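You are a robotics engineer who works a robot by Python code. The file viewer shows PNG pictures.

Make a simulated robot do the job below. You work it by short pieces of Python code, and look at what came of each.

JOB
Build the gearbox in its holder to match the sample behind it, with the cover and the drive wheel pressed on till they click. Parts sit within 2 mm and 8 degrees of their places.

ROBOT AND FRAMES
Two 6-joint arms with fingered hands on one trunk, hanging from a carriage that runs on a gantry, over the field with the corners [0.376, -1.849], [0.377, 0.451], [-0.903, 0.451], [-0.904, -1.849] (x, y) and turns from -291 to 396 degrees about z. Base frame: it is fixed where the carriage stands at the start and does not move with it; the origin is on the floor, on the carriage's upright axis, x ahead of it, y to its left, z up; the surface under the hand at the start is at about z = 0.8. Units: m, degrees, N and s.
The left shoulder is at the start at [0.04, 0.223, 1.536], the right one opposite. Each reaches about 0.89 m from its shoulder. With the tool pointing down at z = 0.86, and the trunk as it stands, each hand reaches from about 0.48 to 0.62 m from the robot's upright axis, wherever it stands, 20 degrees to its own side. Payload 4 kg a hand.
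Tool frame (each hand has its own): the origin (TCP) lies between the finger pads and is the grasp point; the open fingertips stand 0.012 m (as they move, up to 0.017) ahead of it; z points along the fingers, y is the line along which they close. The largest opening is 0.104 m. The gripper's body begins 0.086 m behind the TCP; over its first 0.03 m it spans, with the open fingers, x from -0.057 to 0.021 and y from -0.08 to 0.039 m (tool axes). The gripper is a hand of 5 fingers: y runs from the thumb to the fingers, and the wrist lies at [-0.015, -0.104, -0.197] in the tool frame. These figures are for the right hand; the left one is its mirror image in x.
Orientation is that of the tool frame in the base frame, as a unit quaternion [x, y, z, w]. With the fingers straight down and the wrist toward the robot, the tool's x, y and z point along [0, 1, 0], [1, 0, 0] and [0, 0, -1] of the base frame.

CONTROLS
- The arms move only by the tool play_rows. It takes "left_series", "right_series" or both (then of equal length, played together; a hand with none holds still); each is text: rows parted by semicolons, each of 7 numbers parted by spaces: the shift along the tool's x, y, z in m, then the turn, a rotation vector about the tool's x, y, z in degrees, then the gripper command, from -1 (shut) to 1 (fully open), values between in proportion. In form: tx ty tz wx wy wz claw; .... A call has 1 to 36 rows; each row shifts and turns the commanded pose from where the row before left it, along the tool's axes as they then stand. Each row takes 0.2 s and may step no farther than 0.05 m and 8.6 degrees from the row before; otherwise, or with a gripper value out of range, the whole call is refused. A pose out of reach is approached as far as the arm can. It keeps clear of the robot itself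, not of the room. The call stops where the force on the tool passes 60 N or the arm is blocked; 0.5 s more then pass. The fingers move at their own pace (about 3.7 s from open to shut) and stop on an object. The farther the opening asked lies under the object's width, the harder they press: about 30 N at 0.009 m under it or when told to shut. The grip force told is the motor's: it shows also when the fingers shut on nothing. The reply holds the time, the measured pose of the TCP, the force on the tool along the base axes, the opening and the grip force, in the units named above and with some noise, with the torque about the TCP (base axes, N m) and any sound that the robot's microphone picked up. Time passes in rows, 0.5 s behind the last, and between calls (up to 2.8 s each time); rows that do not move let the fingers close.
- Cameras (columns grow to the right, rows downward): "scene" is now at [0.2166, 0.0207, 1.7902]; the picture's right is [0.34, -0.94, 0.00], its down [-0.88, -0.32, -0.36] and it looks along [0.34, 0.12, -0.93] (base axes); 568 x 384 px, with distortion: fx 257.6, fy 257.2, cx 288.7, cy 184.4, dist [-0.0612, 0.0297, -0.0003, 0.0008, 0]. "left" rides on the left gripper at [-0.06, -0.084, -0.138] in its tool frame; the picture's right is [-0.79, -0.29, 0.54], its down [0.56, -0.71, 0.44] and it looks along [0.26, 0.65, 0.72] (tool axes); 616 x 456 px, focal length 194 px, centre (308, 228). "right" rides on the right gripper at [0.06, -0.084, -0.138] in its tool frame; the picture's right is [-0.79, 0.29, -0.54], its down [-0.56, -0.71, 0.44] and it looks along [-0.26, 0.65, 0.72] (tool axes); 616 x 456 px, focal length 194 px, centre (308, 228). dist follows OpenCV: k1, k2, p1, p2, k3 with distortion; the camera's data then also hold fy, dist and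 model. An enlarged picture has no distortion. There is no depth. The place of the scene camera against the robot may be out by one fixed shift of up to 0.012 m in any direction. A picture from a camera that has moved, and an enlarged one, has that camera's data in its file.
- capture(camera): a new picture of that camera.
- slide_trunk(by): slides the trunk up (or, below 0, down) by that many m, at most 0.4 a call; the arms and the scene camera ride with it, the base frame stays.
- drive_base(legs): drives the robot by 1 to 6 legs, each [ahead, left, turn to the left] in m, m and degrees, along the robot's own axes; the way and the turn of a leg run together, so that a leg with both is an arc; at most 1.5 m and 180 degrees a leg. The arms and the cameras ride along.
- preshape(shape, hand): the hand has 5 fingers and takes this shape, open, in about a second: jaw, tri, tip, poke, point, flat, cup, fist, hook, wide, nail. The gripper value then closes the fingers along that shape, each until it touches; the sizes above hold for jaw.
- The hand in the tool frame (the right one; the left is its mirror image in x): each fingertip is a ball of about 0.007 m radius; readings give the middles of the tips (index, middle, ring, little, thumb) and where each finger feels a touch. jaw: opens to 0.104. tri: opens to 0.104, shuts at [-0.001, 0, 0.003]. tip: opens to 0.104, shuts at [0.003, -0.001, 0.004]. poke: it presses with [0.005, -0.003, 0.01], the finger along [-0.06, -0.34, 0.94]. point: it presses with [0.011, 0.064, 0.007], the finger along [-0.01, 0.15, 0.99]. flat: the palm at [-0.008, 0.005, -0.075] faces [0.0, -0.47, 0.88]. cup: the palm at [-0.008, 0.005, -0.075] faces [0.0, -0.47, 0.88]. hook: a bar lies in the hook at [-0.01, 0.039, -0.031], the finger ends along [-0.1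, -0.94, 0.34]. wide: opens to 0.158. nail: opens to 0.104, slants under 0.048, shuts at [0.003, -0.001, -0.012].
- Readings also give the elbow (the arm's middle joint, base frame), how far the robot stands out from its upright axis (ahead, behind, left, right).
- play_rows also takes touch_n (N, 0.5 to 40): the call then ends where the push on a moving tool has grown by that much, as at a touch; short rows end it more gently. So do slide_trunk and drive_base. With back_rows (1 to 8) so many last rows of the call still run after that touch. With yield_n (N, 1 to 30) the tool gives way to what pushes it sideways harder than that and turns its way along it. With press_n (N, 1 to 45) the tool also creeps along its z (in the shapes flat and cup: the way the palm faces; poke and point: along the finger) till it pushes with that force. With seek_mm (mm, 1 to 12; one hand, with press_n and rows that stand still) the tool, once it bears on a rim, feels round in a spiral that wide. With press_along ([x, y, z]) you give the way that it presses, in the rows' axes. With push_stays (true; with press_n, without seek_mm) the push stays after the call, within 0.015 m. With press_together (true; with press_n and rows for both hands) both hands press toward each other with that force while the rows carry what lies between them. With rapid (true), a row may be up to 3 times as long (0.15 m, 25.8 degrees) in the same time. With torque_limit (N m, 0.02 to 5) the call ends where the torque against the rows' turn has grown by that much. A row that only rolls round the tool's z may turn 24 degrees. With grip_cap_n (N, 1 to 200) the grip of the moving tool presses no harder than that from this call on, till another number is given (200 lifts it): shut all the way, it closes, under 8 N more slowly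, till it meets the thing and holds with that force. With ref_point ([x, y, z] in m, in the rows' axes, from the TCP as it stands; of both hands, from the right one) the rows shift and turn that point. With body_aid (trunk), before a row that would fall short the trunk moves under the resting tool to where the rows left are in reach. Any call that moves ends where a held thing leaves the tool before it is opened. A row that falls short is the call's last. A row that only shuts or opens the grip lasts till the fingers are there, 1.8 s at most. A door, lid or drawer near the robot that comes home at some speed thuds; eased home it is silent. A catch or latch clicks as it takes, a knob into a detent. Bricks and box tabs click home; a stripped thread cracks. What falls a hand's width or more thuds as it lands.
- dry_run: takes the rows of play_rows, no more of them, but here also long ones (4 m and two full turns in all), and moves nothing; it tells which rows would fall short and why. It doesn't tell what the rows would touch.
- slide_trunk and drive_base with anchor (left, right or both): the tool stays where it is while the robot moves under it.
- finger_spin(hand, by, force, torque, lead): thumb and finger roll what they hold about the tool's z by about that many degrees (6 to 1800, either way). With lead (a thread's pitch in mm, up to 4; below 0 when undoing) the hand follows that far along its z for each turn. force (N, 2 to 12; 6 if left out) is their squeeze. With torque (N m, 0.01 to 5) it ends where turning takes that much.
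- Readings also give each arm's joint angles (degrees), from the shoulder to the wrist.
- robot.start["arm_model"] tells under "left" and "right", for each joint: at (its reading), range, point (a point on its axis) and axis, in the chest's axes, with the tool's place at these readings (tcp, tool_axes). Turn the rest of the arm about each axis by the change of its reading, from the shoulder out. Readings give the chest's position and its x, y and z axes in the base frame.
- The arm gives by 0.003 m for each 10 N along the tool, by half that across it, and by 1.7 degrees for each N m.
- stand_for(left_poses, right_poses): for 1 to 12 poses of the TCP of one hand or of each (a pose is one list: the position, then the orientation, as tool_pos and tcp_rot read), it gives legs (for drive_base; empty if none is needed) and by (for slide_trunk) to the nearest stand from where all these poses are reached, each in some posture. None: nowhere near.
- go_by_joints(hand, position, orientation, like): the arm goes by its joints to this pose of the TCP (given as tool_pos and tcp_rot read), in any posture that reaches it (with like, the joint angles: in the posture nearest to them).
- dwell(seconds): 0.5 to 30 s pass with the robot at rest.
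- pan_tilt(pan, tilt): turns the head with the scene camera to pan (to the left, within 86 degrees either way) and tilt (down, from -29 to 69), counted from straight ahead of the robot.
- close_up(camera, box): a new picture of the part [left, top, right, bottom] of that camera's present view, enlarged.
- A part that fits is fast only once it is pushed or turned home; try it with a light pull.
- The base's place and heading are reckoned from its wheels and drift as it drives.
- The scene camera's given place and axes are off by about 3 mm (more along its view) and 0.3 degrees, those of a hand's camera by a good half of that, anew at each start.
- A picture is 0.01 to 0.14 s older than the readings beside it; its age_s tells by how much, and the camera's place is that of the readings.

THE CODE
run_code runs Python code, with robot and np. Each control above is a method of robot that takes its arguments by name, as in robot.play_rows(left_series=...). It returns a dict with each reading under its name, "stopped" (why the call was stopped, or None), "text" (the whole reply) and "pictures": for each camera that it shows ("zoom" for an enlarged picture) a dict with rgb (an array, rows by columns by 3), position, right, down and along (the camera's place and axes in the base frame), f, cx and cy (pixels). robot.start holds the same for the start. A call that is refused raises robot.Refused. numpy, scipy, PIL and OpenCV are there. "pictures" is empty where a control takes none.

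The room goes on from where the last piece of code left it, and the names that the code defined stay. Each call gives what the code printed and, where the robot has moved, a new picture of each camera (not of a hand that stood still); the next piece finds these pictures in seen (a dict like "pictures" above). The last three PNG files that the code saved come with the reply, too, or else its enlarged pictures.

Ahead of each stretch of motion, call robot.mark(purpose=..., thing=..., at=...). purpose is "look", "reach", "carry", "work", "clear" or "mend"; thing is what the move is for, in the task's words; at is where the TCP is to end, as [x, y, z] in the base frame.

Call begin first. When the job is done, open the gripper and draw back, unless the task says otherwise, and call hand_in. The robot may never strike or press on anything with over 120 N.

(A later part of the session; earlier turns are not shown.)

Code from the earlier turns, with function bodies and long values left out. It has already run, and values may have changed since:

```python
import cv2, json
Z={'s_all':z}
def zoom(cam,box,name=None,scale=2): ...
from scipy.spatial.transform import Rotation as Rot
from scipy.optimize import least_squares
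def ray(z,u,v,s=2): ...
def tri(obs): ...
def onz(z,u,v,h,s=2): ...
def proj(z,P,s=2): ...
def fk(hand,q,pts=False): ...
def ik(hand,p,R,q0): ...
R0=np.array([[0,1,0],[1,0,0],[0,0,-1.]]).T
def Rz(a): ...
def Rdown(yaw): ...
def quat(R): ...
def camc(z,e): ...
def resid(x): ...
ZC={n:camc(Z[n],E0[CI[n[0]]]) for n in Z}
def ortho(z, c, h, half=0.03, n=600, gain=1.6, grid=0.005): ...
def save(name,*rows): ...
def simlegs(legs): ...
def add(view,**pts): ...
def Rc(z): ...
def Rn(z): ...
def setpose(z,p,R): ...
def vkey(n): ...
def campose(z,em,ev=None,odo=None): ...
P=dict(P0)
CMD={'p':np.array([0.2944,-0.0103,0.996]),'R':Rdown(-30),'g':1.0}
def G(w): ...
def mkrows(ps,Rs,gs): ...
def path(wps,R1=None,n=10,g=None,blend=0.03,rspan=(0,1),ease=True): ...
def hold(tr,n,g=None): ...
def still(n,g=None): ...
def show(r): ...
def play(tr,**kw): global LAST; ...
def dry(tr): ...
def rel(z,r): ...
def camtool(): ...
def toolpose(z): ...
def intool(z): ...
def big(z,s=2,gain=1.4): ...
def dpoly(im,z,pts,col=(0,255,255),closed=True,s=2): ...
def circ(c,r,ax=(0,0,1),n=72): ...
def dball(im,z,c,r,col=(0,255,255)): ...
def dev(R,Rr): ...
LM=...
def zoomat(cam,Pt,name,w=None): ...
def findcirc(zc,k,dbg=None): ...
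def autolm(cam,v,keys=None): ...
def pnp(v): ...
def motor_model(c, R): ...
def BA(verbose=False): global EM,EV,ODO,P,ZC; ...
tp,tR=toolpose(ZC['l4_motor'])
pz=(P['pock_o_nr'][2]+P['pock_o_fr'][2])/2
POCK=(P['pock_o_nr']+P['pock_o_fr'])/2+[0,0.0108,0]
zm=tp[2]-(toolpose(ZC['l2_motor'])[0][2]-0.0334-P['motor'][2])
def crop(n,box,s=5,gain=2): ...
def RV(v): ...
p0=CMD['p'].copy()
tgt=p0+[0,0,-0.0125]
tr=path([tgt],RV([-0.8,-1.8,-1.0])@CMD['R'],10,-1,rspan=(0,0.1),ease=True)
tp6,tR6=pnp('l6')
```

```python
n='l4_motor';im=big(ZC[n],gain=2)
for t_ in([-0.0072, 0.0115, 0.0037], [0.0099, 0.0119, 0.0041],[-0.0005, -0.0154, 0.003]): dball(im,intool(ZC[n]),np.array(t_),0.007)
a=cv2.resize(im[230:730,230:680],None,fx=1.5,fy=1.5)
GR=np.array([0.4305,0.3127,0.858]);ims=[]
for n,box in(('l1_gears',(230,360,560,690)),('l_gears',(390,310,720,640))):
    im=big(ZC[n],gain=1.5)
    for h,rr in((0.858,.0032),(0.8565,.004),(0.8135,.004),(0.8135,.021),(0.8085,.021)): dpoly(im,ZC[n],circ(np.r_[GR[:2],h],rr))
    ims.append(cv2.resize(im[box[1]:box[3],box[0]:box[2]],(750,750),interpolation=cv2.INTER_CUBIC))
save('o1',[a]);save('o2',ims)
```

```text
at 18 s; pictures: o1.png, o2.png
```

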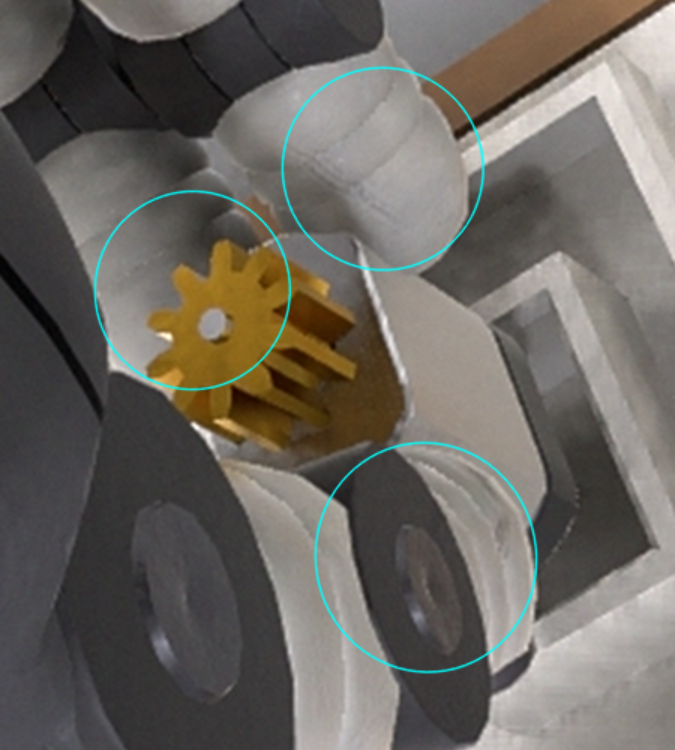

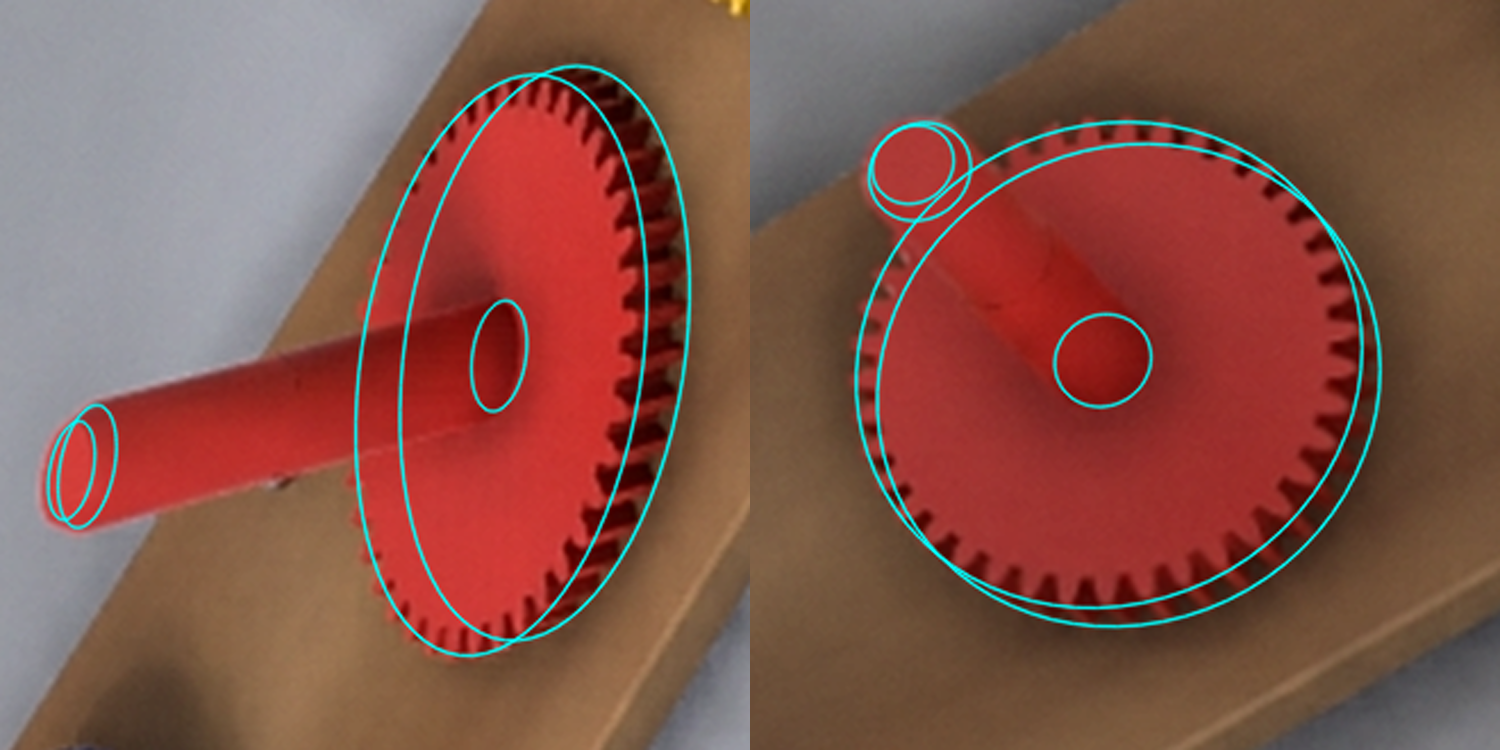

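```python
p0=CMD['p'].copy();up=p0+[0.004,0.012,0.058]
robot.mark(purpose='clear',thing='motor',at=list(map(float,up)))
a=still(2,G(0.022));b=path([p0+[0,0,0.03],up],Rdown(2),6,[G(0.022)]*2+[1]*4)
r=play(tuple(x+y for x,y in zip(a,b)))
OFF=np.array([0.0014,0.0,0.0004])
tgt=np.array([0.4305,0.3127+0.003,0.872])-OFF
robot.mark(purpose='reach',thing='red gear',at=list(map(float,tgt-[0,0,0.038])))
r=robot.preshape(shape='tip',hand='left');print(r['left_fingertips'])
tr=path([np.r_[tgt[:2],0.90],tgt],Rdown(12),14,G(0.024),blend=0.04)
dry(tr);r=play(tr)
zoom('left',[262,215,402,319],'l7_hand',scale=1.5)
```

```text
time_s: 21.6
left_tool_pos: [0.3545, 0.0741, 0.8892]
left_tcp_rot: [0.694, 0.72, 0.0, 0.003]
left_force: [0.2, 0.2, -0.3]
left_torque: [0.01, 0.0, -0.04]
left_gripper_width: 0.093
left_gripper_force: 0.1
left_fingertips: [[-0.0098, 0.0534, 0.0047], [0.0102, 0.0535, 0.0038], [0.0256, -0.0069, -0.0561], [0.0418, -0.0092, -0.0624], [-0.0003, -0.0542, 0.0031]]
left_joint angles: [-29.5, 24.2, 0.0, 108.9, -8.1, -51.5, 53.1]
left joints allow a turn about the tool's z of: [160.0, -100.0]
chest position: [-0.1374, -0.1402, 1.4365]
stopped: None | cmd [0.3538 0.0748 0.8902] meas-cmd mm [ 0.7 -0.7 -1. ] deg [-0.24 -0.25  0.11]
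[[-0.0112, 0.0578, 0.0025], [0.0107, -0.0033, -0.0453], [0.0256, -0.0069, -0.0561], [0.0418, -0.0092, -0.0624], [0.0004, -0.0598, 0.0006]]
every row is in reach
left fingertips at the last pose, as now bent (base frame): [[0.488, 0.317, 0.868], [0.424, 0.324, 0.916], [0.417, 0.339, 0.927], [0.411, 0.354, 0.933], [0.371, 0.303, 0.87]]
time_s: 25.9
left_tool_pos: [0.4275, 0.3166, 0.8694]
left_tcp_rot: [0.631, 0.776, 0.0, 0.002]
left_force: [0.0, -0.2, -0.1]
left_torque: [0.0, 0.01, -0.02]
left_gripper_width: 0.0223
left_gripper_force: 0.1
left_fingertips: [[-0.0068, 0.0178, 0.0039], [0.0098, -0.0044, -0.0469], [0.0256, -0.0069, -0.0561], [0.0418, -0.0092, -0.0624], [0.0001, -0.0199, 0.0029]]
left_joint angles: [-35.5, 52.7, 0.0, 77.5, 10.4, -21.5, 72.2]
left joints allow a turn about the tool's z of: [10.0, -130.0]
chest position: [-0.1373, -0.1402, 1.4365]
stopped: None | cmd [0.4291 0.3157 0.8716] meas-cmd mm [-1.6  0.9 -2.2] deg [-0.14 -0.18 -0.23]
at 26 s; pictures: scene, left, l7_hand.png
```

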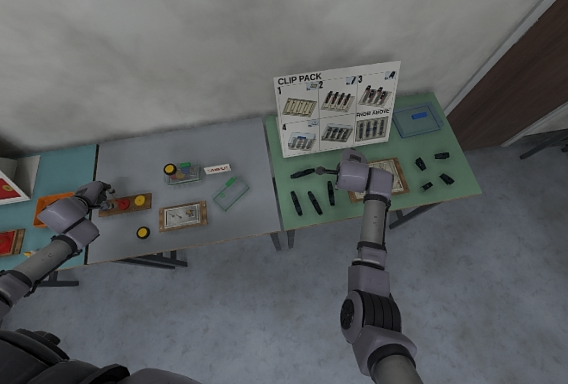

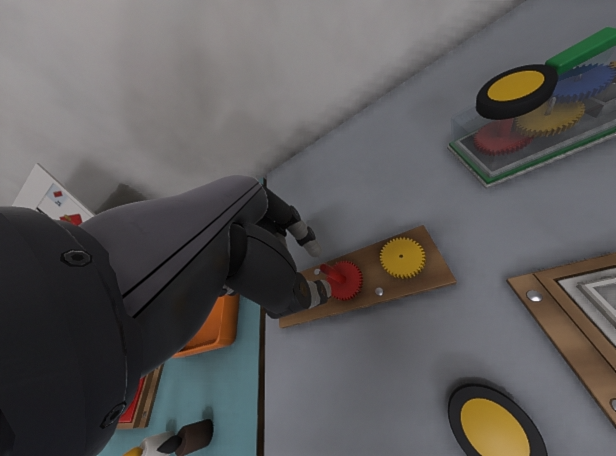

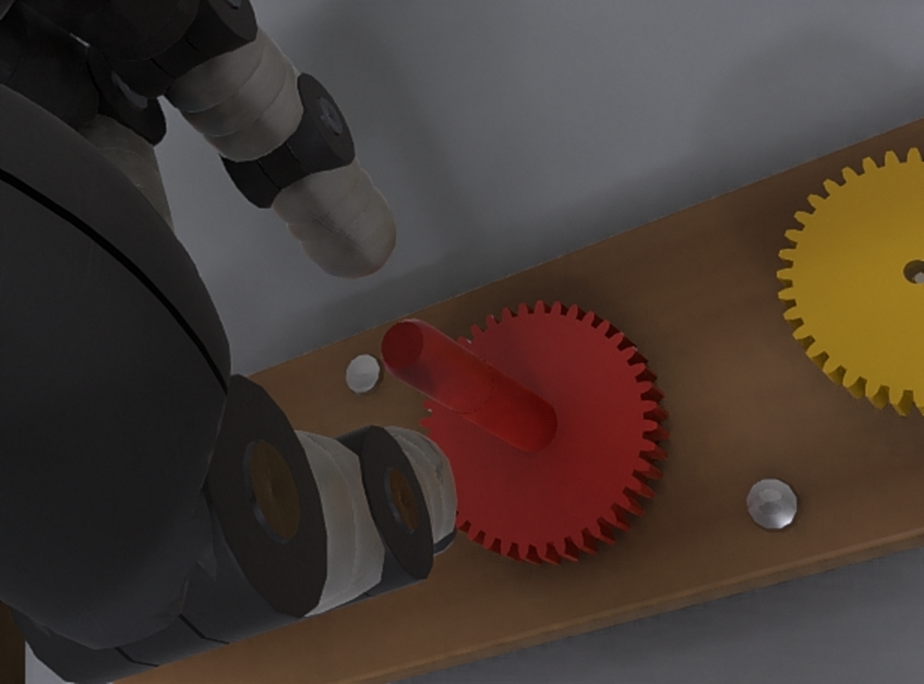

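```python
for k in('gs1','gs2'): LM[k]=('grey',.0032)
LM['wheel']=LM['Swheel']=('yel',.0148)
d=autolm('left','l7');add('l7_hand',gRtop=(403/1.5*2,345/1.5*2))
d2=autolm('scene','s7');save('lm',d+d2[:2])
BA()
tp,tR=toolpose(ZC['l7_hand']);print(tp,tp-CMD['p'],dev(tR,CMD['R']),P['gRtop'],P['gY'],P['gB'])
zc=zoomat('scene',np.array([.351,.103,.83]),'s7_h',60);save('o2',[big(zc,2)])
save('o1',[ortho(ZC['l7_hand'],P['gRtop'],h,0.024,576,gain=2) for h in(0.8145,P['gRtop'][2])])
```

```text
l7 scr_fl [ 2.6 -0. ] r3.55; gs1 [ 2.7 -0.1] r3.47; Swheel [ 2.4 -0.1] r14.80; gY [ 2.7 -0.2] r1.74
s7 scr_fr [-0.7  0.9] r3.49; scr_nr [-0.7  1. ] r3.48; gs2 [-0.6  0.7] r3.51; wheel [-0.4  1.1] r14.88; Swheel [-0.4  0.9] r14.89; ring [-0.8  0.9] r8.73; gY [-0.7  0.8] r1.49
mount [-1.182   0.0607 -0.5068] [ 0.0103 -0.0132 -0.1446] rms 0.4618021041130486
Swall_in_nr [0.486  0.0387 0.8106] [2. 6. 2.]
sign_tl [0.5122 0.01   0.8338] [2. 0. 4. 1. 1.]
[0.4298 0.3171 0.8701] [ 0.0007  0.0014 -0.0015] [-0.2  -0.23 -0.28] [0.4322 0.3135 0.8575] [0.4321 0.2494 0.8228] [0.4319 0.3772 0.8252]
at 26 s; pictures: lm.png, o2.png, o1.png
```

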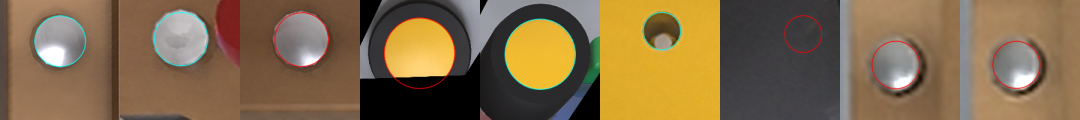

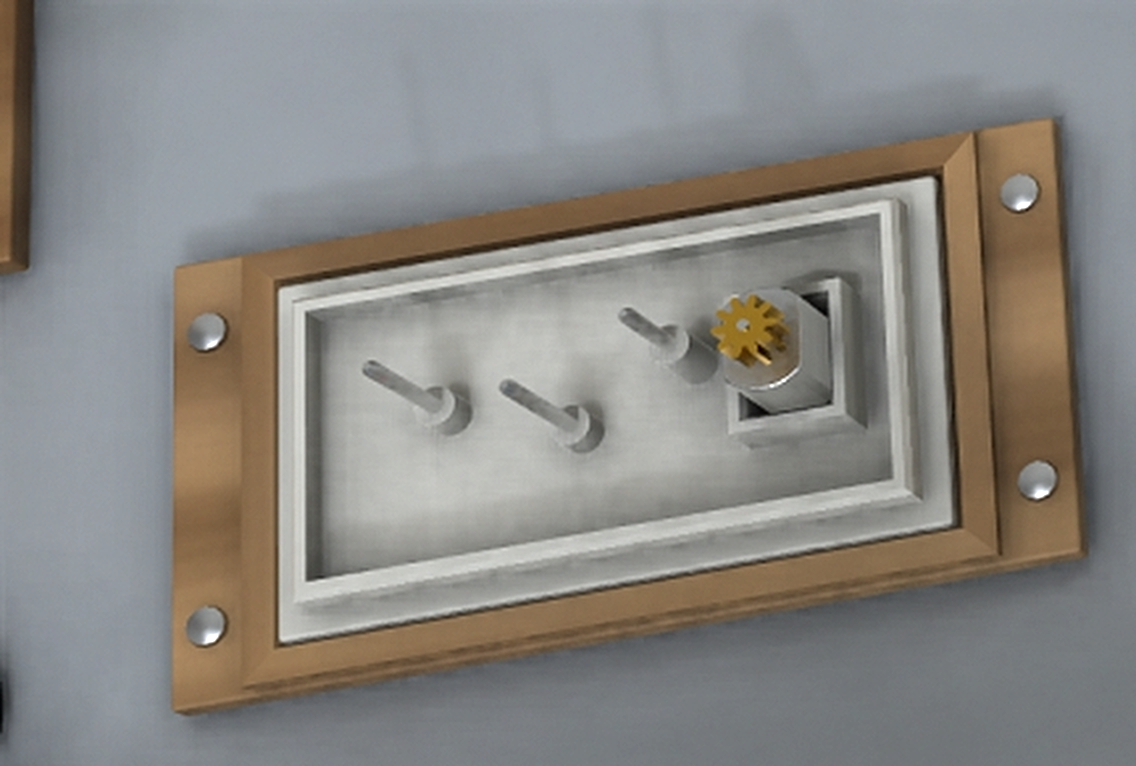

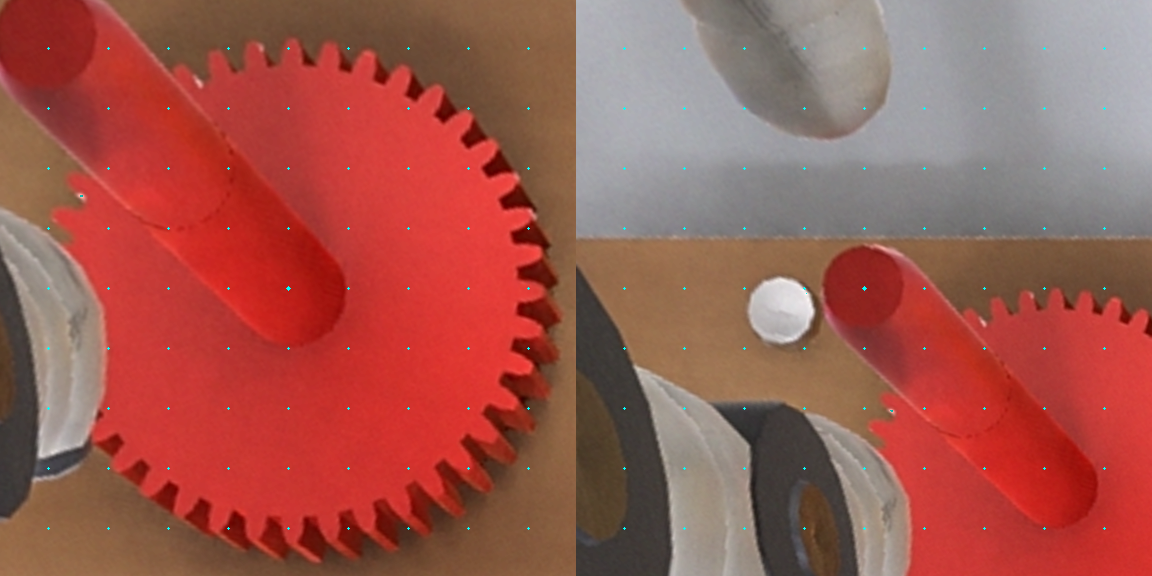

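```python
for k in('gs1','gs2'): LM[k]=('grey',.0035)
def Rgrip(yaw,pitch): return Rz(yaw)@RV([0,-pitch,0])@R0
OFF7=tp-CMD['p']
R1=Rgrip(12,2.3)
tgt=np.r_[P['gRtop'][:2],0.830]-R1@np.array([-0.0029,-0.0009,0.0035])-OFF7
robot.mark(purpose='reach',thing='red gear',at=list(map(float,tgt)))
tr=hold(path([np.r_[tgt[:2],0.862],tgt],R1,6,G(0.02),rspan=(0,.5)),4,-1)
r=play(tr,grip_cap_n=12)
zoom('left',[262,215,402,319],'l8_hand',scale=1.5)
```

```text
time_s: 29.6
left_tool_pos: [0.4307, 0.314, 0.8337]
left_tcp_rot: [0.631, 0.775, 0.014, 0.014]
left_force: [-0.7, -0.7, -0.4]
left_mean force: [-0.44, -0.23, 0.01]
left_torque: [0.01, 0.0, 0.0]
left_gripper_width: 0.0055
left_gripper_force: 12.2
left_fingertips: [[-0.0062, 0.0082, 0.0032], [0.0101, -0.003, -0.0574], [0.0275, -0.0059, -0.064], [0.0414, -0.0086, -0.0688], [0.0016, -0.0082, 0.002]]
left_touch: [[-0.0043, 0.0034, 0.0034], -, -, -, [0.0004, -0.0035, 0.0036]]
left_joint angles: [-27.5, 45.0, 0.0, 68.8, 6.2, -17.9, 66.1]
left joints allow a turn about the tool's z of: [10.0, -120.0]
chest position: [-0.1374, -0.1402, 1.4365]
stopped: None | cmd [0.4317 0.3151 0.8351] meas-cmd mm [-1.  -1.1 -1.4] deg [-0.23 -0.01 -0.31]
at 30 s; pictures: scene, left, l8_hand.png
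```

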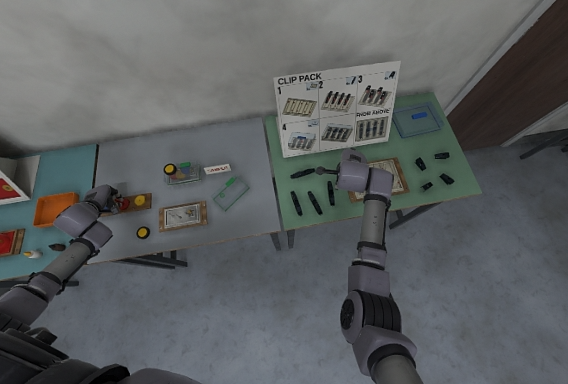

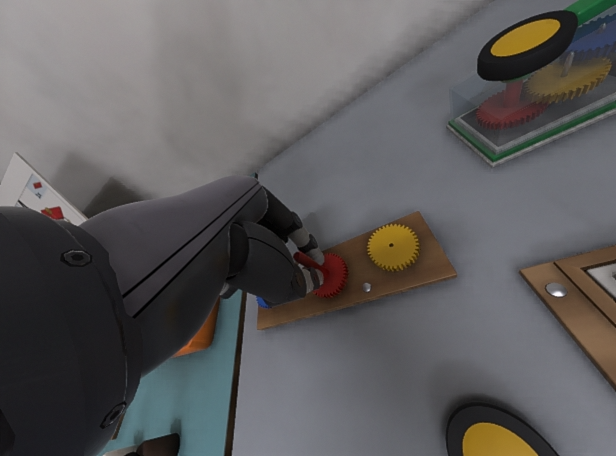

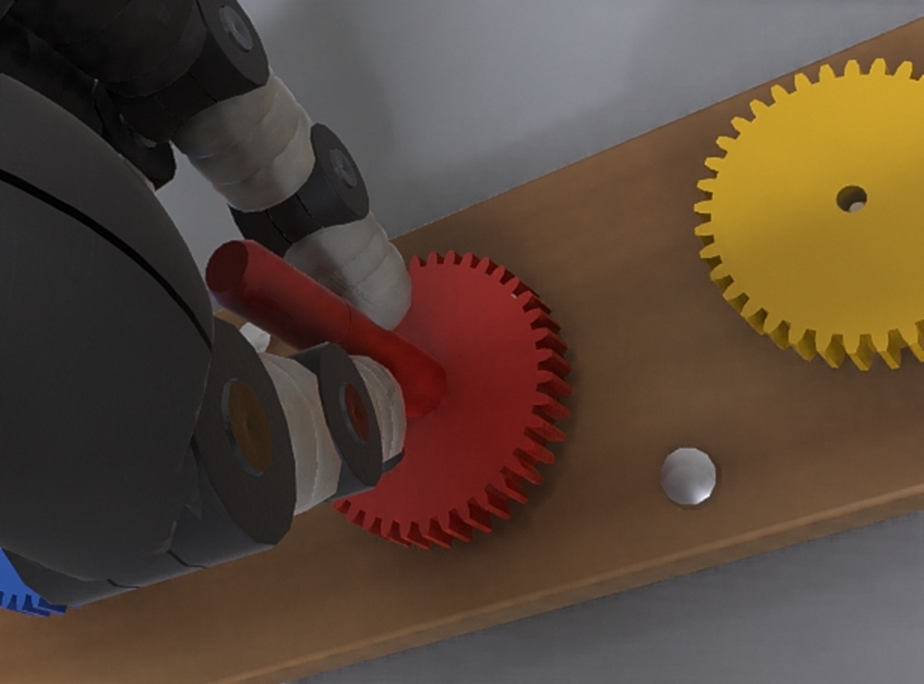

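```python
d=autolm('left','l8',['scr_fl','gs2','gY','Swheel']);tp8,tR8=pnp('l8')
ZT=P['gRtop'][2]
red_t=tR8.T@(np.r_[P['gRtop'][:2],ZT-0.049]-tp8);print('red bottom in tool',red_t)
for k,uv in(('pinR',(368,367)),('pinY',(505,386)),('pinB',(624,314))): print(k,P[k],onz(ZC['s7_h'],*uv,P[k][2]))
R1=Rgrip(5,2.3);OFF=np.array([0.0018,0.0006,-0.0002])
p0=CMD['p'].copy();tgt=P['pinR']+[0,0.0003,0.004]-R1@red_t-OFF
robot.mark(purpose='carry',thing='red gear',at=list(map(float,tgt-[0,0,0.035])))
tr=path([p0+[0,0,0.058],np.r_[tgt[:2],0.893],tgt],R1,16,-1,blend=0.03,rspan=(0.15,0.9))
print(np.round((np.array(tr[0][:4])-p0)*1000,1));dry(tr)
r=play(tr)
zoom('left',[262,215,402,319],'l9_hand',scale=1.5)
```

```text
l8 scr_fl [ 0.6 -0.3] r3.56; gs2 [ 0.5 -0.1] r3.57; gY [ 0.6 -0.1] r1.75; Swheel [ 1.  -0.2] r14.76
pnp l8 [-0.53  0.24 -0.32] [ 0.   -0.03 -0.09] res [-0.  0.  0.  0.  0. -0.  0. -0.]
tool [0.4324 0.315  0.8349] off [ 0.73 -0.1  -0.22] [-0.12 -0.04 -0.34]
red bottom in tool [-0.0013 -0.0016  0.0263]
pinR [0.3552 0.1334 0.846 ] [0.355  0.1338 0.846 ]
pinY [0.347  0.1086 0.846 ] [0.3469 0.109  0.846 ]
pinB [0.3572 0.0864 0.846 ] [0.3568 0.0872 0.846 ]
[[ 0.   0.   6.1]
 [ 0.   0.  16.2]
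 [-0.  -0.  29.6]
 [-1.4 -3.2 45.3]]
every row is in reach
left fingertips at the last pose, as now bent (base frame): [[0.363, 0.129, 0.873], [0.348, 0.144, 0.933], [0.343, 0.16, 0.94], [0.339, 0.175, 0.944], [0.346, 0.135, 0.874]]
time_s: 33.2
left_tool_pos: [0.3535, 0.134, 0.8765]
left_tcp_rot: [0.675, 0.737, 0.015, 0.015]
left_force: [-0.4, -0.2, 0.2]
left_torque: [-0.04, 0.0, -0.04]
left_gripper_width: 0.0057
left_gripper_force: 12.0
left_fingertips: [[-0.0062, 0.0082, 0.0032], [0.01, -0.0031, -0.0577], [0.0262, -0.0041, -0.0666], [0.0432, -0.0072, -0.0699], [0.0006, -0.0084, 0.0025]]
left_touch: [[-0.005, 0.005, 0.0022], -, -, -, [-0.0019, -0.0031, 0.0033]]
left_joint angles: [-35.9, 32.5, 0.0, 103.4, -11.6, -42.0, 67.8]
left joints allow a turn about the tool's z of: [50.0, -120.0]
chest position: [-0.1373, -0.1402, 1.4365]
stopped: None | cmd [0.3538 0.1345 0.8766] meas-cmd mm [-0.3 -0.5 -0.1] deg [-0.09 -0.14  0.03]
at 33 s; pictures: scene, left, l9_hand.png
```

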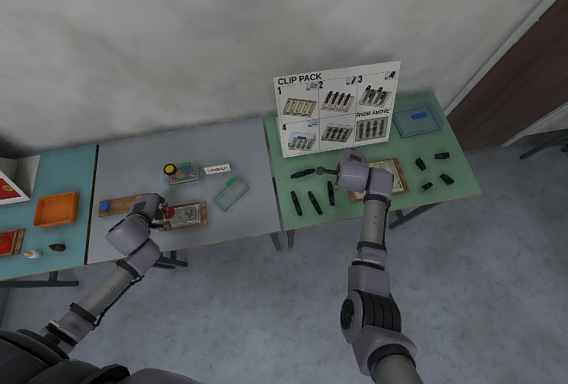

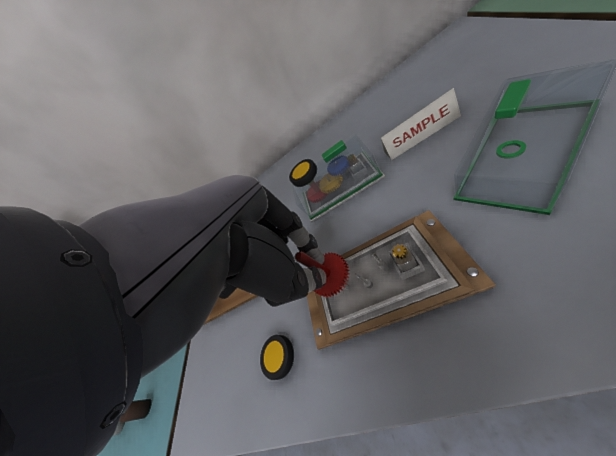

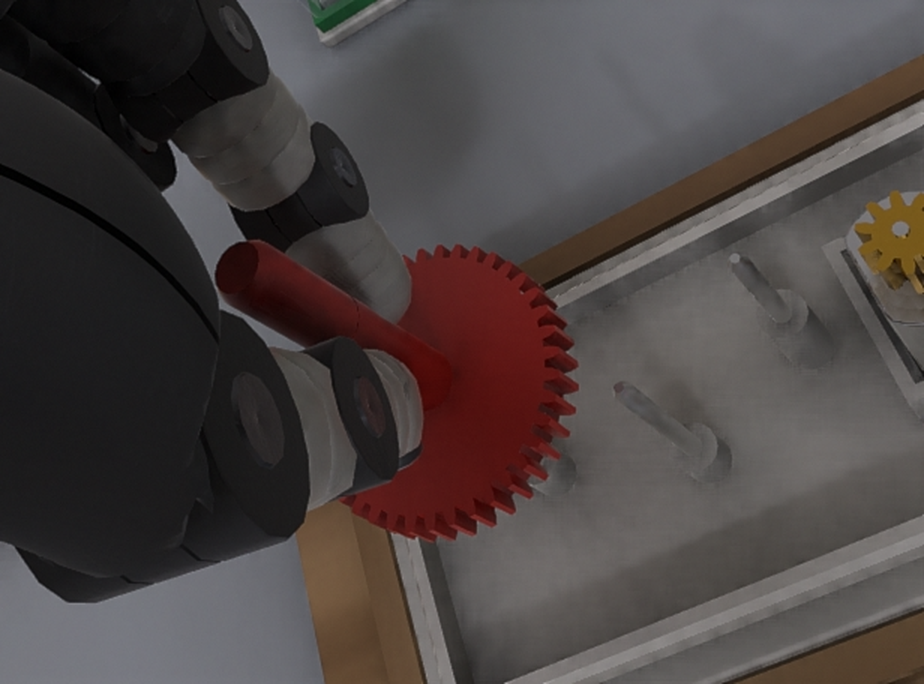

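```python
d=autolm('left','l9',['scr_nl','scr_fr','scr_nr','wheel','Swheel','ring']);tp9,tR9=pnp('l9')
def chroma(z,col):
    a=z['rgb'].astype('f4');R_,G_,B_=a[...,0],a[...,1],a[...,2]
    return {'red':(R_-1.7*G_+0.7*B_)/(R_+G_+B_+15),'yel':(R_+G_-2*B_)/(R_+G_+B_+15),'blue':(B_-R_)/(R_+G_+B_+15)}[col]
def contour(z,col,th,s=4):
    c=cv2.resize(cv2.GaussianBlur(chroma(z,col),(0,0),.5),None,fx=s,fy=s,interpolation=cv2.INTER_CUBIC)
    cs,_=cv2.findContours((c>th).astype('u1'),cv2.RETR_EXTERNAL,cv2.CHAIN_APPROX_NONE)
    return (max(cs,key=cv2.contourArea)[:,0,:]+.5)/s*2
REDC=[(0,.021),(.005,.021),(.049,.0033),(.047,.0044)]
def fitgear(zc,col,th,rings,c0,angs,zsig=.0003,tsig=5,draw=None):
    C=contour(zc,col,th);a=np.radians(np.concatenate([np.arange(x,y,3.) for x,y in angs]));D=np.c_[np.cos(a),np.sin(a)];h=(C@D.T).max(0)
    def pts(x):
        ax=np.array([x[3],x[4],1]);ax/=np.linalg.norm(ax);return [circ(x[:3]+ax*hh,rr,ax,180) for hh,rr in rings]
    def f(x): return np.r_[((proj(zc,np.concatenate(pts(x)))@D.T).max(0)+x[5]-h)/1.5,(x[2]-c0[2])/zsig,x[3:5]/np.radians(tsig),x[5]/1.5]
    s=least_squares(f,np.r_[c0,0,0,0],x_scale=[1e-3]*3+[.02,.02,1],loss='soft_l1')
    sd=np.sqrt(np.diag(np.linalg.inv(s.jac.T@s.jac)))
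    print('centre',s.x[:3],'lean deg',np.round(np.degrees(s.x[3:5]),2),'bias',round(s.x[5],1),'rms px',round(float(np.std(s.fun[:-4])*1.5),2),'sd',np.round(sd[:3]*1000,2),np.round(np.degrees(sd[3:5]),1))
    if draw is not None:
        for p_ in pts(s.x): dpoly(draw,zc,p_)
        for u,v in C[::6]: draw[int(v),int(u)]=(255,255,255)
    return s.x
ims=[]
for n,c0,an in(('l7_hand',np.r_[P['gRtop'][:2],ZT-.049],[(-95,140),(175,245)]),('l8_hand',np.r_[P['gRtop'][:2],ZT-.049],[(-80,125),(165,265)]),('l9_hand',tp9+tR9@red_t,[(-80,125),(165,265)])):
    im=big(ZC[n],gain=1.7);xr=fitgear(ZC[n],'red',0.25,REDC,c0,an,draw=im);ims.append(im)
for k,uv in(('pinY',(618,387)),('pinB',(735,258))): print(k,P[k],onz(ZC['l9_hand'],*uv,P[k][2],1.5))
for k in('pinR','pinY','pinB'):
    for h,rr in((P[k][2],.001),(.8095,.004)): dpoly(im,ZC[n],circ(np.r_[P[k][:2]+[-.0002,.0004],h],rr),(0,255,0))
save('o1',[cv2.resize(im[280:780,260:1160],None,fx=1.5,fy=1.5,interpolation=cv2.INTER_CUBIC)])
```

```text
l9 scr_nl [-1.1 -0.5] r3.57; scr_fr [-0.9 -0.5] r3.58; scr_nr [-1.  -0.4] r3.58; wheel [-0.9 -0.4] r14.87; Swheel [-0.9 -0.3] r14.84; ring [-0.8 -0.6] r8.71
pnp l9 [ 0.92  0.06 -0.18] [ 0.09 -0.02  0.01] res [-1. -1.  0.  0.  0. -1.  0.  1. -0.  0.  0. -0.]
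tool [0.3552 0.1347 0.877 ] off [1.36 0.24 0.45] [-0.1  -0.16 -0.01]
centre [0.432  0.3133 0.8085] lean deg [0.2  0.28] bias 0.3 rms px 0.76 sd [0.12 0.12 0.3 ] [0.1 0.1]
centre [0.4319 0.3133 0.8089] lean deg [3.4  3.23] bias 0.4 rms px 1.15 sd [0.24 0.24 0.56] [0.3 0.3]
centre [0.3554 0.1322 0.8508] lean deg [1.72 2.48] bias -0.6 rms px 0.87 sd [0.17 0.14 0.33] [0.2 0.2]
pinY [0.347  0.1086 0.846 ] [0.3472 0.1091 0.846 ]
pinB [0.3572 0.0864 0.846 ] [0.357 0.087 0.846]
at 33 s; pictures: o1.png
```

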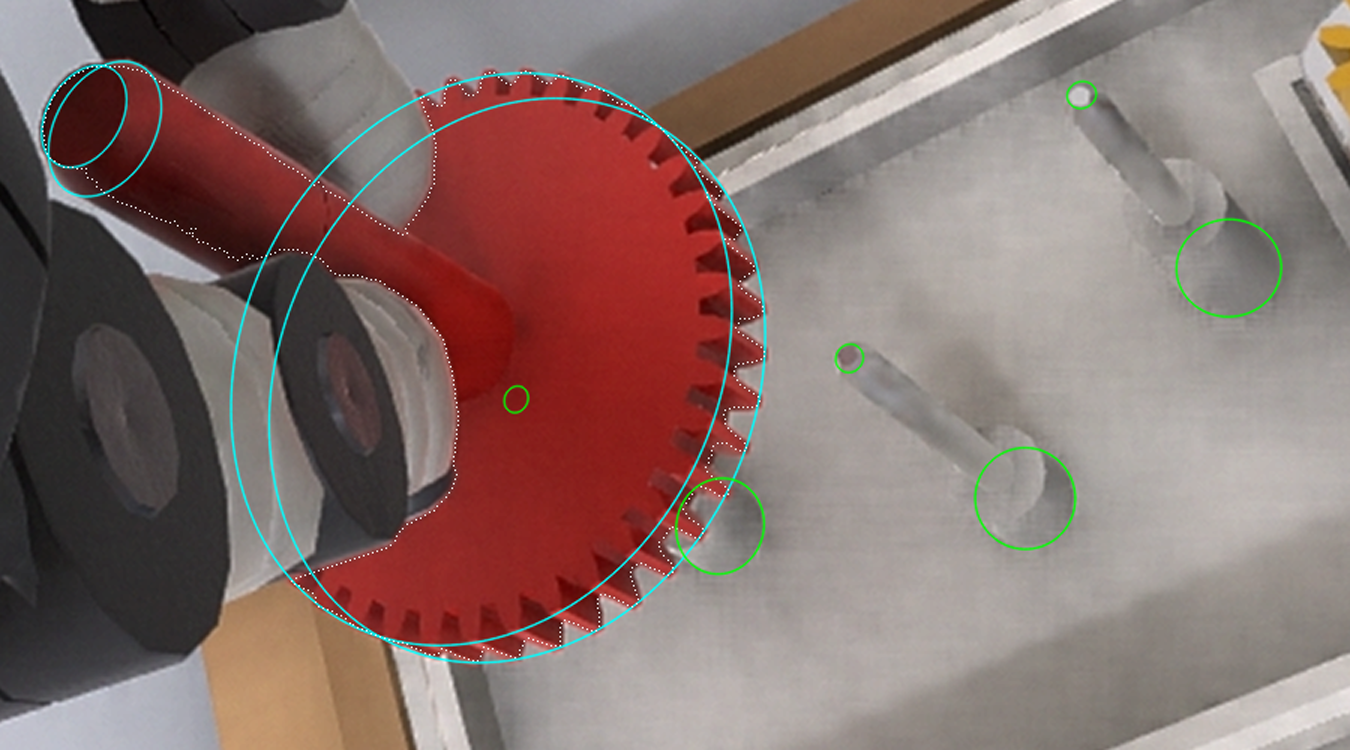

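```python
PIN={'R':np.array([0.3552,0.1337,0.846]),'Y':np.array([0.3471,0.1090,0.846]),'B':np.array([0.3570,0.0870,0.846])}
def align(x,tp,goal):
    ax=np.array([x[3],x[4],1]);ax/=np.linalg.norm(ax);Q=Rot.from_rotvec(np.cross(ax,[0,0,1])).as_matrix()
    return CMD['p']+(goal-Q@(x[:3]-tp))-tp,Q@CMD['R']
xr2=xr.copy();xr2[3:5]-=np.radians([.2,.25])
tgt,R1=align(xr2,tp9,PIN['R']+[0,0,0.0015])
r=play(path([tgt],R1,3,-1))
zoom('left',[262,215,402,319],'l10_hand',scale=.5)
d=autolm('left','l10',['scr_nl','scr_fr','scr_nr','wheel','Swheel','ring']);tp10,tR10=pnp('l10')
c0=tp10+tR10@tR9.T@(xr[:3]-tp9);print(c0)
x10=fitgear(ZC['l10_hand'],'red',0.22,REDC,c0,[(-80,125),(175,265)]);print((x10[:3]-PIN['R'])*1000)
```

```text
time_s: 34.1
left_tool_pos: [0.3529, 0.1357, 0.8725]
left_tcp_rot: [0.675, 0.737, 0.038, 0.011]
left_force: [0.3, 0.2, 0.1]
left_torque: [-0.01, -0.01, 0.01]
left_gripper_width: 0.0057
left_gripper_force: 12.2
left_fingertips: [[-0.0062, 0.0082, 0.0032], [0.01, -0.0031, -0.0577], [0.0262, -0.0041, -0.0666], [0.0432, -0.0072, -0.0699], [0.0006, -0.0084, 0.0025]]
left_touch: [[-0.0045, 0.0054, 0.0025], -, -, -, [-0.0024, -0.0036, 0.003]]
left_joint angles: [-35.3, 30.3, 0.0, 102.3, -16.1, -42.1, 67.8]
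left joints allow a turn about the tool's z of: [180.0, -120.0]
chest position: [-0.1375, -0.1402, 1.4365]
stopped: None | cmd [0.3529 0.135  0.8734] meas-cmd mm [ 0.   0.7 -0.9] deg [-0.07 -0.06  0.07]
l10 scr_nl [-0.3 -0.1] r3.58; scr_fr [ 0.  -0.8] r3.59; scr_nr [-0.3 -0.7] r3.59; wheel [-0.1  0.3] r14.95; Swheel [ 1.1 -0.2] r14.93; ring [ 0.2 -1.3] r8.75
pnp l10 [ 0.48  0.42 -0.93] [ 0.03 -0.01  0.03] res [-1. -1. -0.  0.  0. -0.  1.  1.  0.  0.  0. -0.]
tool [0.3541 0.1353 0.8734] off [1.24 0.32 0.08] [-0.05 -0.02 -0.02]
[0.355  0.1338 0.8471]
centre [0.3549 0.1337 0.8473] lean deg [0.28 0.2 ] bias -0.3 rms px 0.96 sd [0.19 0.16 0.33] [0.2 0.2]
[-0.2736  0.0425  1.2526]
at 34 s; pictures: scene, left, l10_hand.png
```

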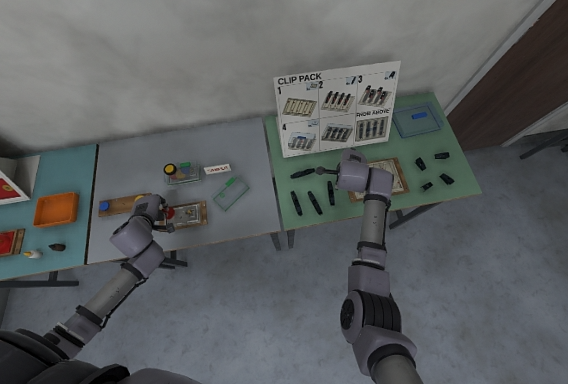

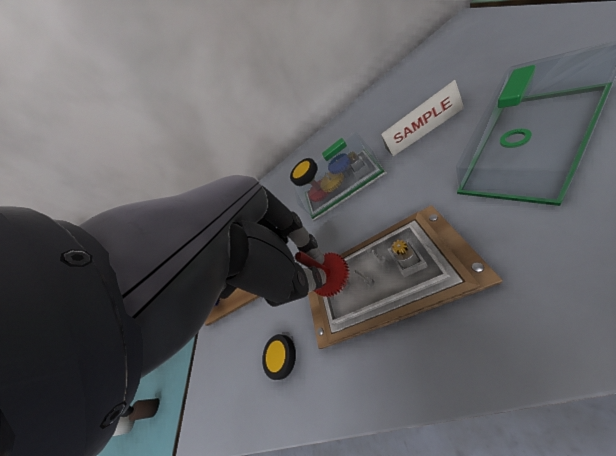

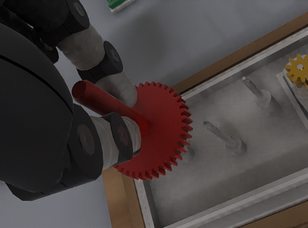

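```python
def down(dxy,dzs,R1=None):
    p0=CMD['p'].copy();ps=[p0+[dxy[0],dxy[1],-d] for d in np.cumsum(dzs)/1000];return ps,[CMD['R']]*len(ps),[CMD['g']]*len(ps)
tr=down([0.0002,0],[1,1,1,1,1.5,2.5,4,4,4,4,4,2.5,1.5,1])
robot.mark(purpose='carry',thing='red gear',at=list(map(float,tr[0][-1])))
r=play(tr,touch_n=3)
zoom('left',[262,215,402,319],'l11_hand',scale=1)
d=autolm('left','l11',['scr_nl','scr_fr','scr_nr','wheel','Swheel','ring']);tp11,tR11=pnp('l11')
c0=tp11+tR11@tR9.T@(xr[:3]-tp9);print(c0)
x11=fitgear(ZC['l11_hand'],'red',0.22,REDC,c0,[(-80,125),(175,265)],zsig=.002);print((x11[:3]-PIN['R'])*1000)
```

```text
time_s: 37.5
left_tool_pos: [0.3524, 0.1348, 0.843]
left_tcp_rot: [0.675, 0.737, 0.038, 0.011]
left_force: [0.3, 1.2, 2.4]
left_torque: [0.02, -0.01, -0.06]
left_gripper_width: 0.0049
left_gripper_force: 12.0
left_fingertips: [[-0.0062, 0.0082, 0.0032], [0.01, -0.0031, -0.0577], [0.0262, -0.0041, -0.0666], [0.0432, -0.0072, -0.0699], [0.0006, -0.0084, 0.0025]]
left_touch: [[-0.0047, 0.004, 0.0031], -, -, -, [-0.0017, -0.004, 0.0033]]
left_joint angles: [-32.2, 26.5, 0.0, 95.6, -18.6, -37.7, 66.6]
left joints allow a turn about the tool's z of: [200.0, -140.0]
chest position: [-0.1373, -0.1401, 1.4365]
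stopped in row 14 (left hand): the force on the tool changed by as much as was asked; the commanded pose now lies on the row's line, as far along as the tool got
stopped: stopped in row 14 (left hand): the force on the tool changed by as much as was asked; the commanded pose now lies on the row's line, as far along as the tool got | cmd [0.3531 0.135  0.8404] meas-cmd mm [-0.7 -0.2  2.6] deg [-0.07 -0.06  0.07]
l11 scr_nl [-1.  -0.8] r3.56; scr_fr [-1.1 -0.4] r3.56; scr_nr [-1.1 -0.3] r3.57; wheel [-0.7 -0.8] r14.79; Swheel [-1.5 -0.8] r14.73
pnp l11 [0.91 0.23 0.3 ] [0.04 0.   0.07] res [-1. -1.  0.  0.  0. -1.  0.  1.  0.  0.]
tool [0.3544 0.1346 0.8438] off [ 1.34 -0.41  3.48] [-0.11 -0.05 -0.02]
[0.3553 0.133  0.8175]
centre [0.3525 0.1313 0.823 ] lean deg [-0.86 -0.72] bias -5.9 rms px 1.96 sd [1.3  1.05 2.46] [0.6 0.5]
[ -2.7404  -2.3856 -23.0071]
at 37 s; pictures: scene, left, l11_hand.png
```

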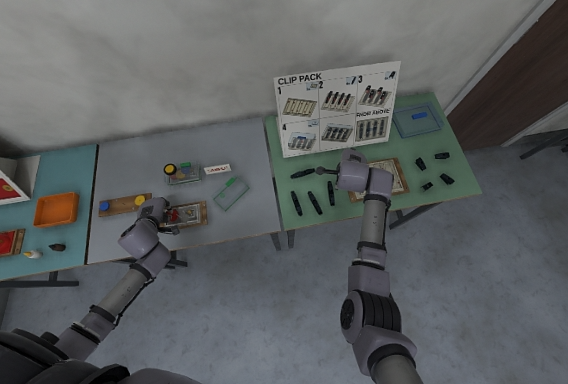

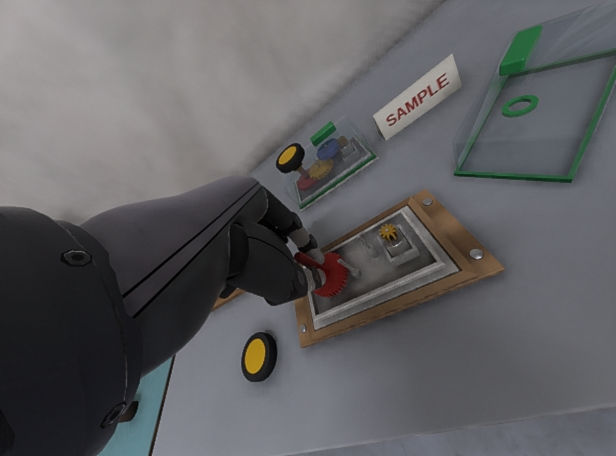

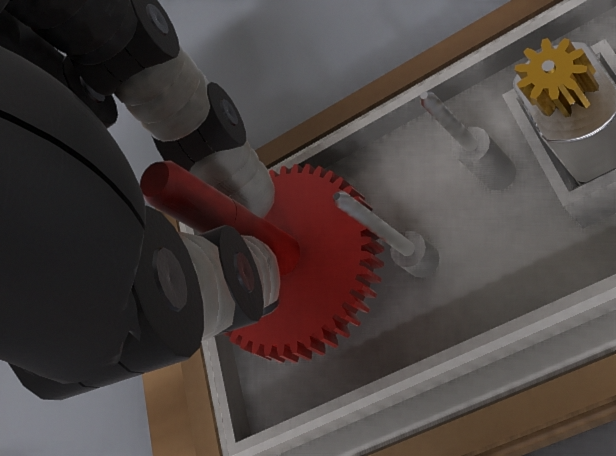

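```python
def onaxis(z,u,v,xy,s=2):
    p,d=ray(z,u,v,s);t=(np.array(xy)[:2]-p[:2])@d[:2]/(d[:2]@d[:2]);return round(float((p+d*t)[2]),4)
print('bossR',[onaxis(ZC[n],u,v,P['pinR']) for n,u,v in(('l1_holder',398,542),('s7_h',434,407),('l_holder',368,483),('l1_gears',1096,60))])
print('bossY',onaxis(ZC['l9_hand'],699,441,PIN['Y'],1.5),onaxis(ZC['s7_h'],572,425,PIN['Y']),'bossB',onaxis(ZC['l9_hand'],782,312,PIN['B'],1.5),onaxis(ZC['s7_h'],669,343,PIN['B']))
dS=(P['SpinY']-P['pinY']+P['SpinB']-P['pinB'])/2;print(dS,'Ytop',P['SgY']-dS,'Btop',P['SgB']-dS,'wheel',P['Swheel']-dS)
c=P['pinR']+dS
save('o1',[ortho(ZC['l2_sample'],c,0.8222+dS[2],0.024,480,gain=2),ortho(ZC['l11_hand'],PIN['R'],0.8222,0.024,480,gain=2),ortho(ZC['l8_Swheel'],c,0.8222+dS[2],0.024,480,gain=2)])
```

```text
bossR [0.8155, 0.8176, 0.8164, 0.8154]
bossY 0.8155 0.8156 bossB 0.824 0.8246
[ 0.1602 -0.01   -0.0059] Ytop [0.3472 0.1089 0.8321] Btop [0.3571 0.0863 0.8419] wheel [0.355  0.1333 0.8707]
at 37 s; pictures: o1.png
```

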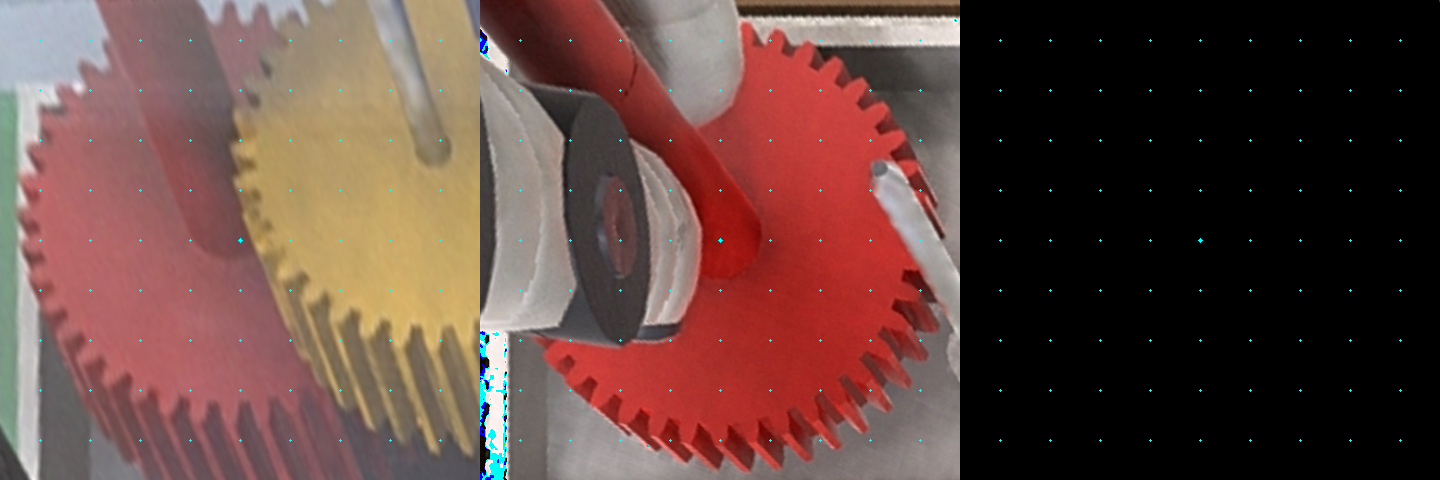

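```python
def onx(z,u,v,x,s=2):
    p,d=ray(intool(z),u,v,s);return p+d*(x-p[0])/d[0]
print('DIP',onx(ZC['l4_motor'],453,200,-.0155),'PIP',onx(ZC['l4_motor'],315,22,-.017))
print('DIP',onx(ZC['l7_hand'],333,113,-.0155,1.5),'middle hub',onx(ZC['l7_hand'],118,88,0.001,1.5))
zc=zoomat('scene',tp11+[0,0,.03],'s11_h',50)
z=zoom('left',[215,160,335,249],'l11_f',scale=.3)
save('o2',[big(zc,1.5,2)]);save('o1',[big(z,1.5,2.5)])
```

```text
DIP [-0.0155  0.016  -0.0136] PIP [-0.017   0.0257 -0.0347]
DIP [-0.0155  0.0245 -0.0104] middle hub [ 0.001   0.0266 -0.0359]
at 37 s; pictures: l11_f.png, o2.png, o1.png
```

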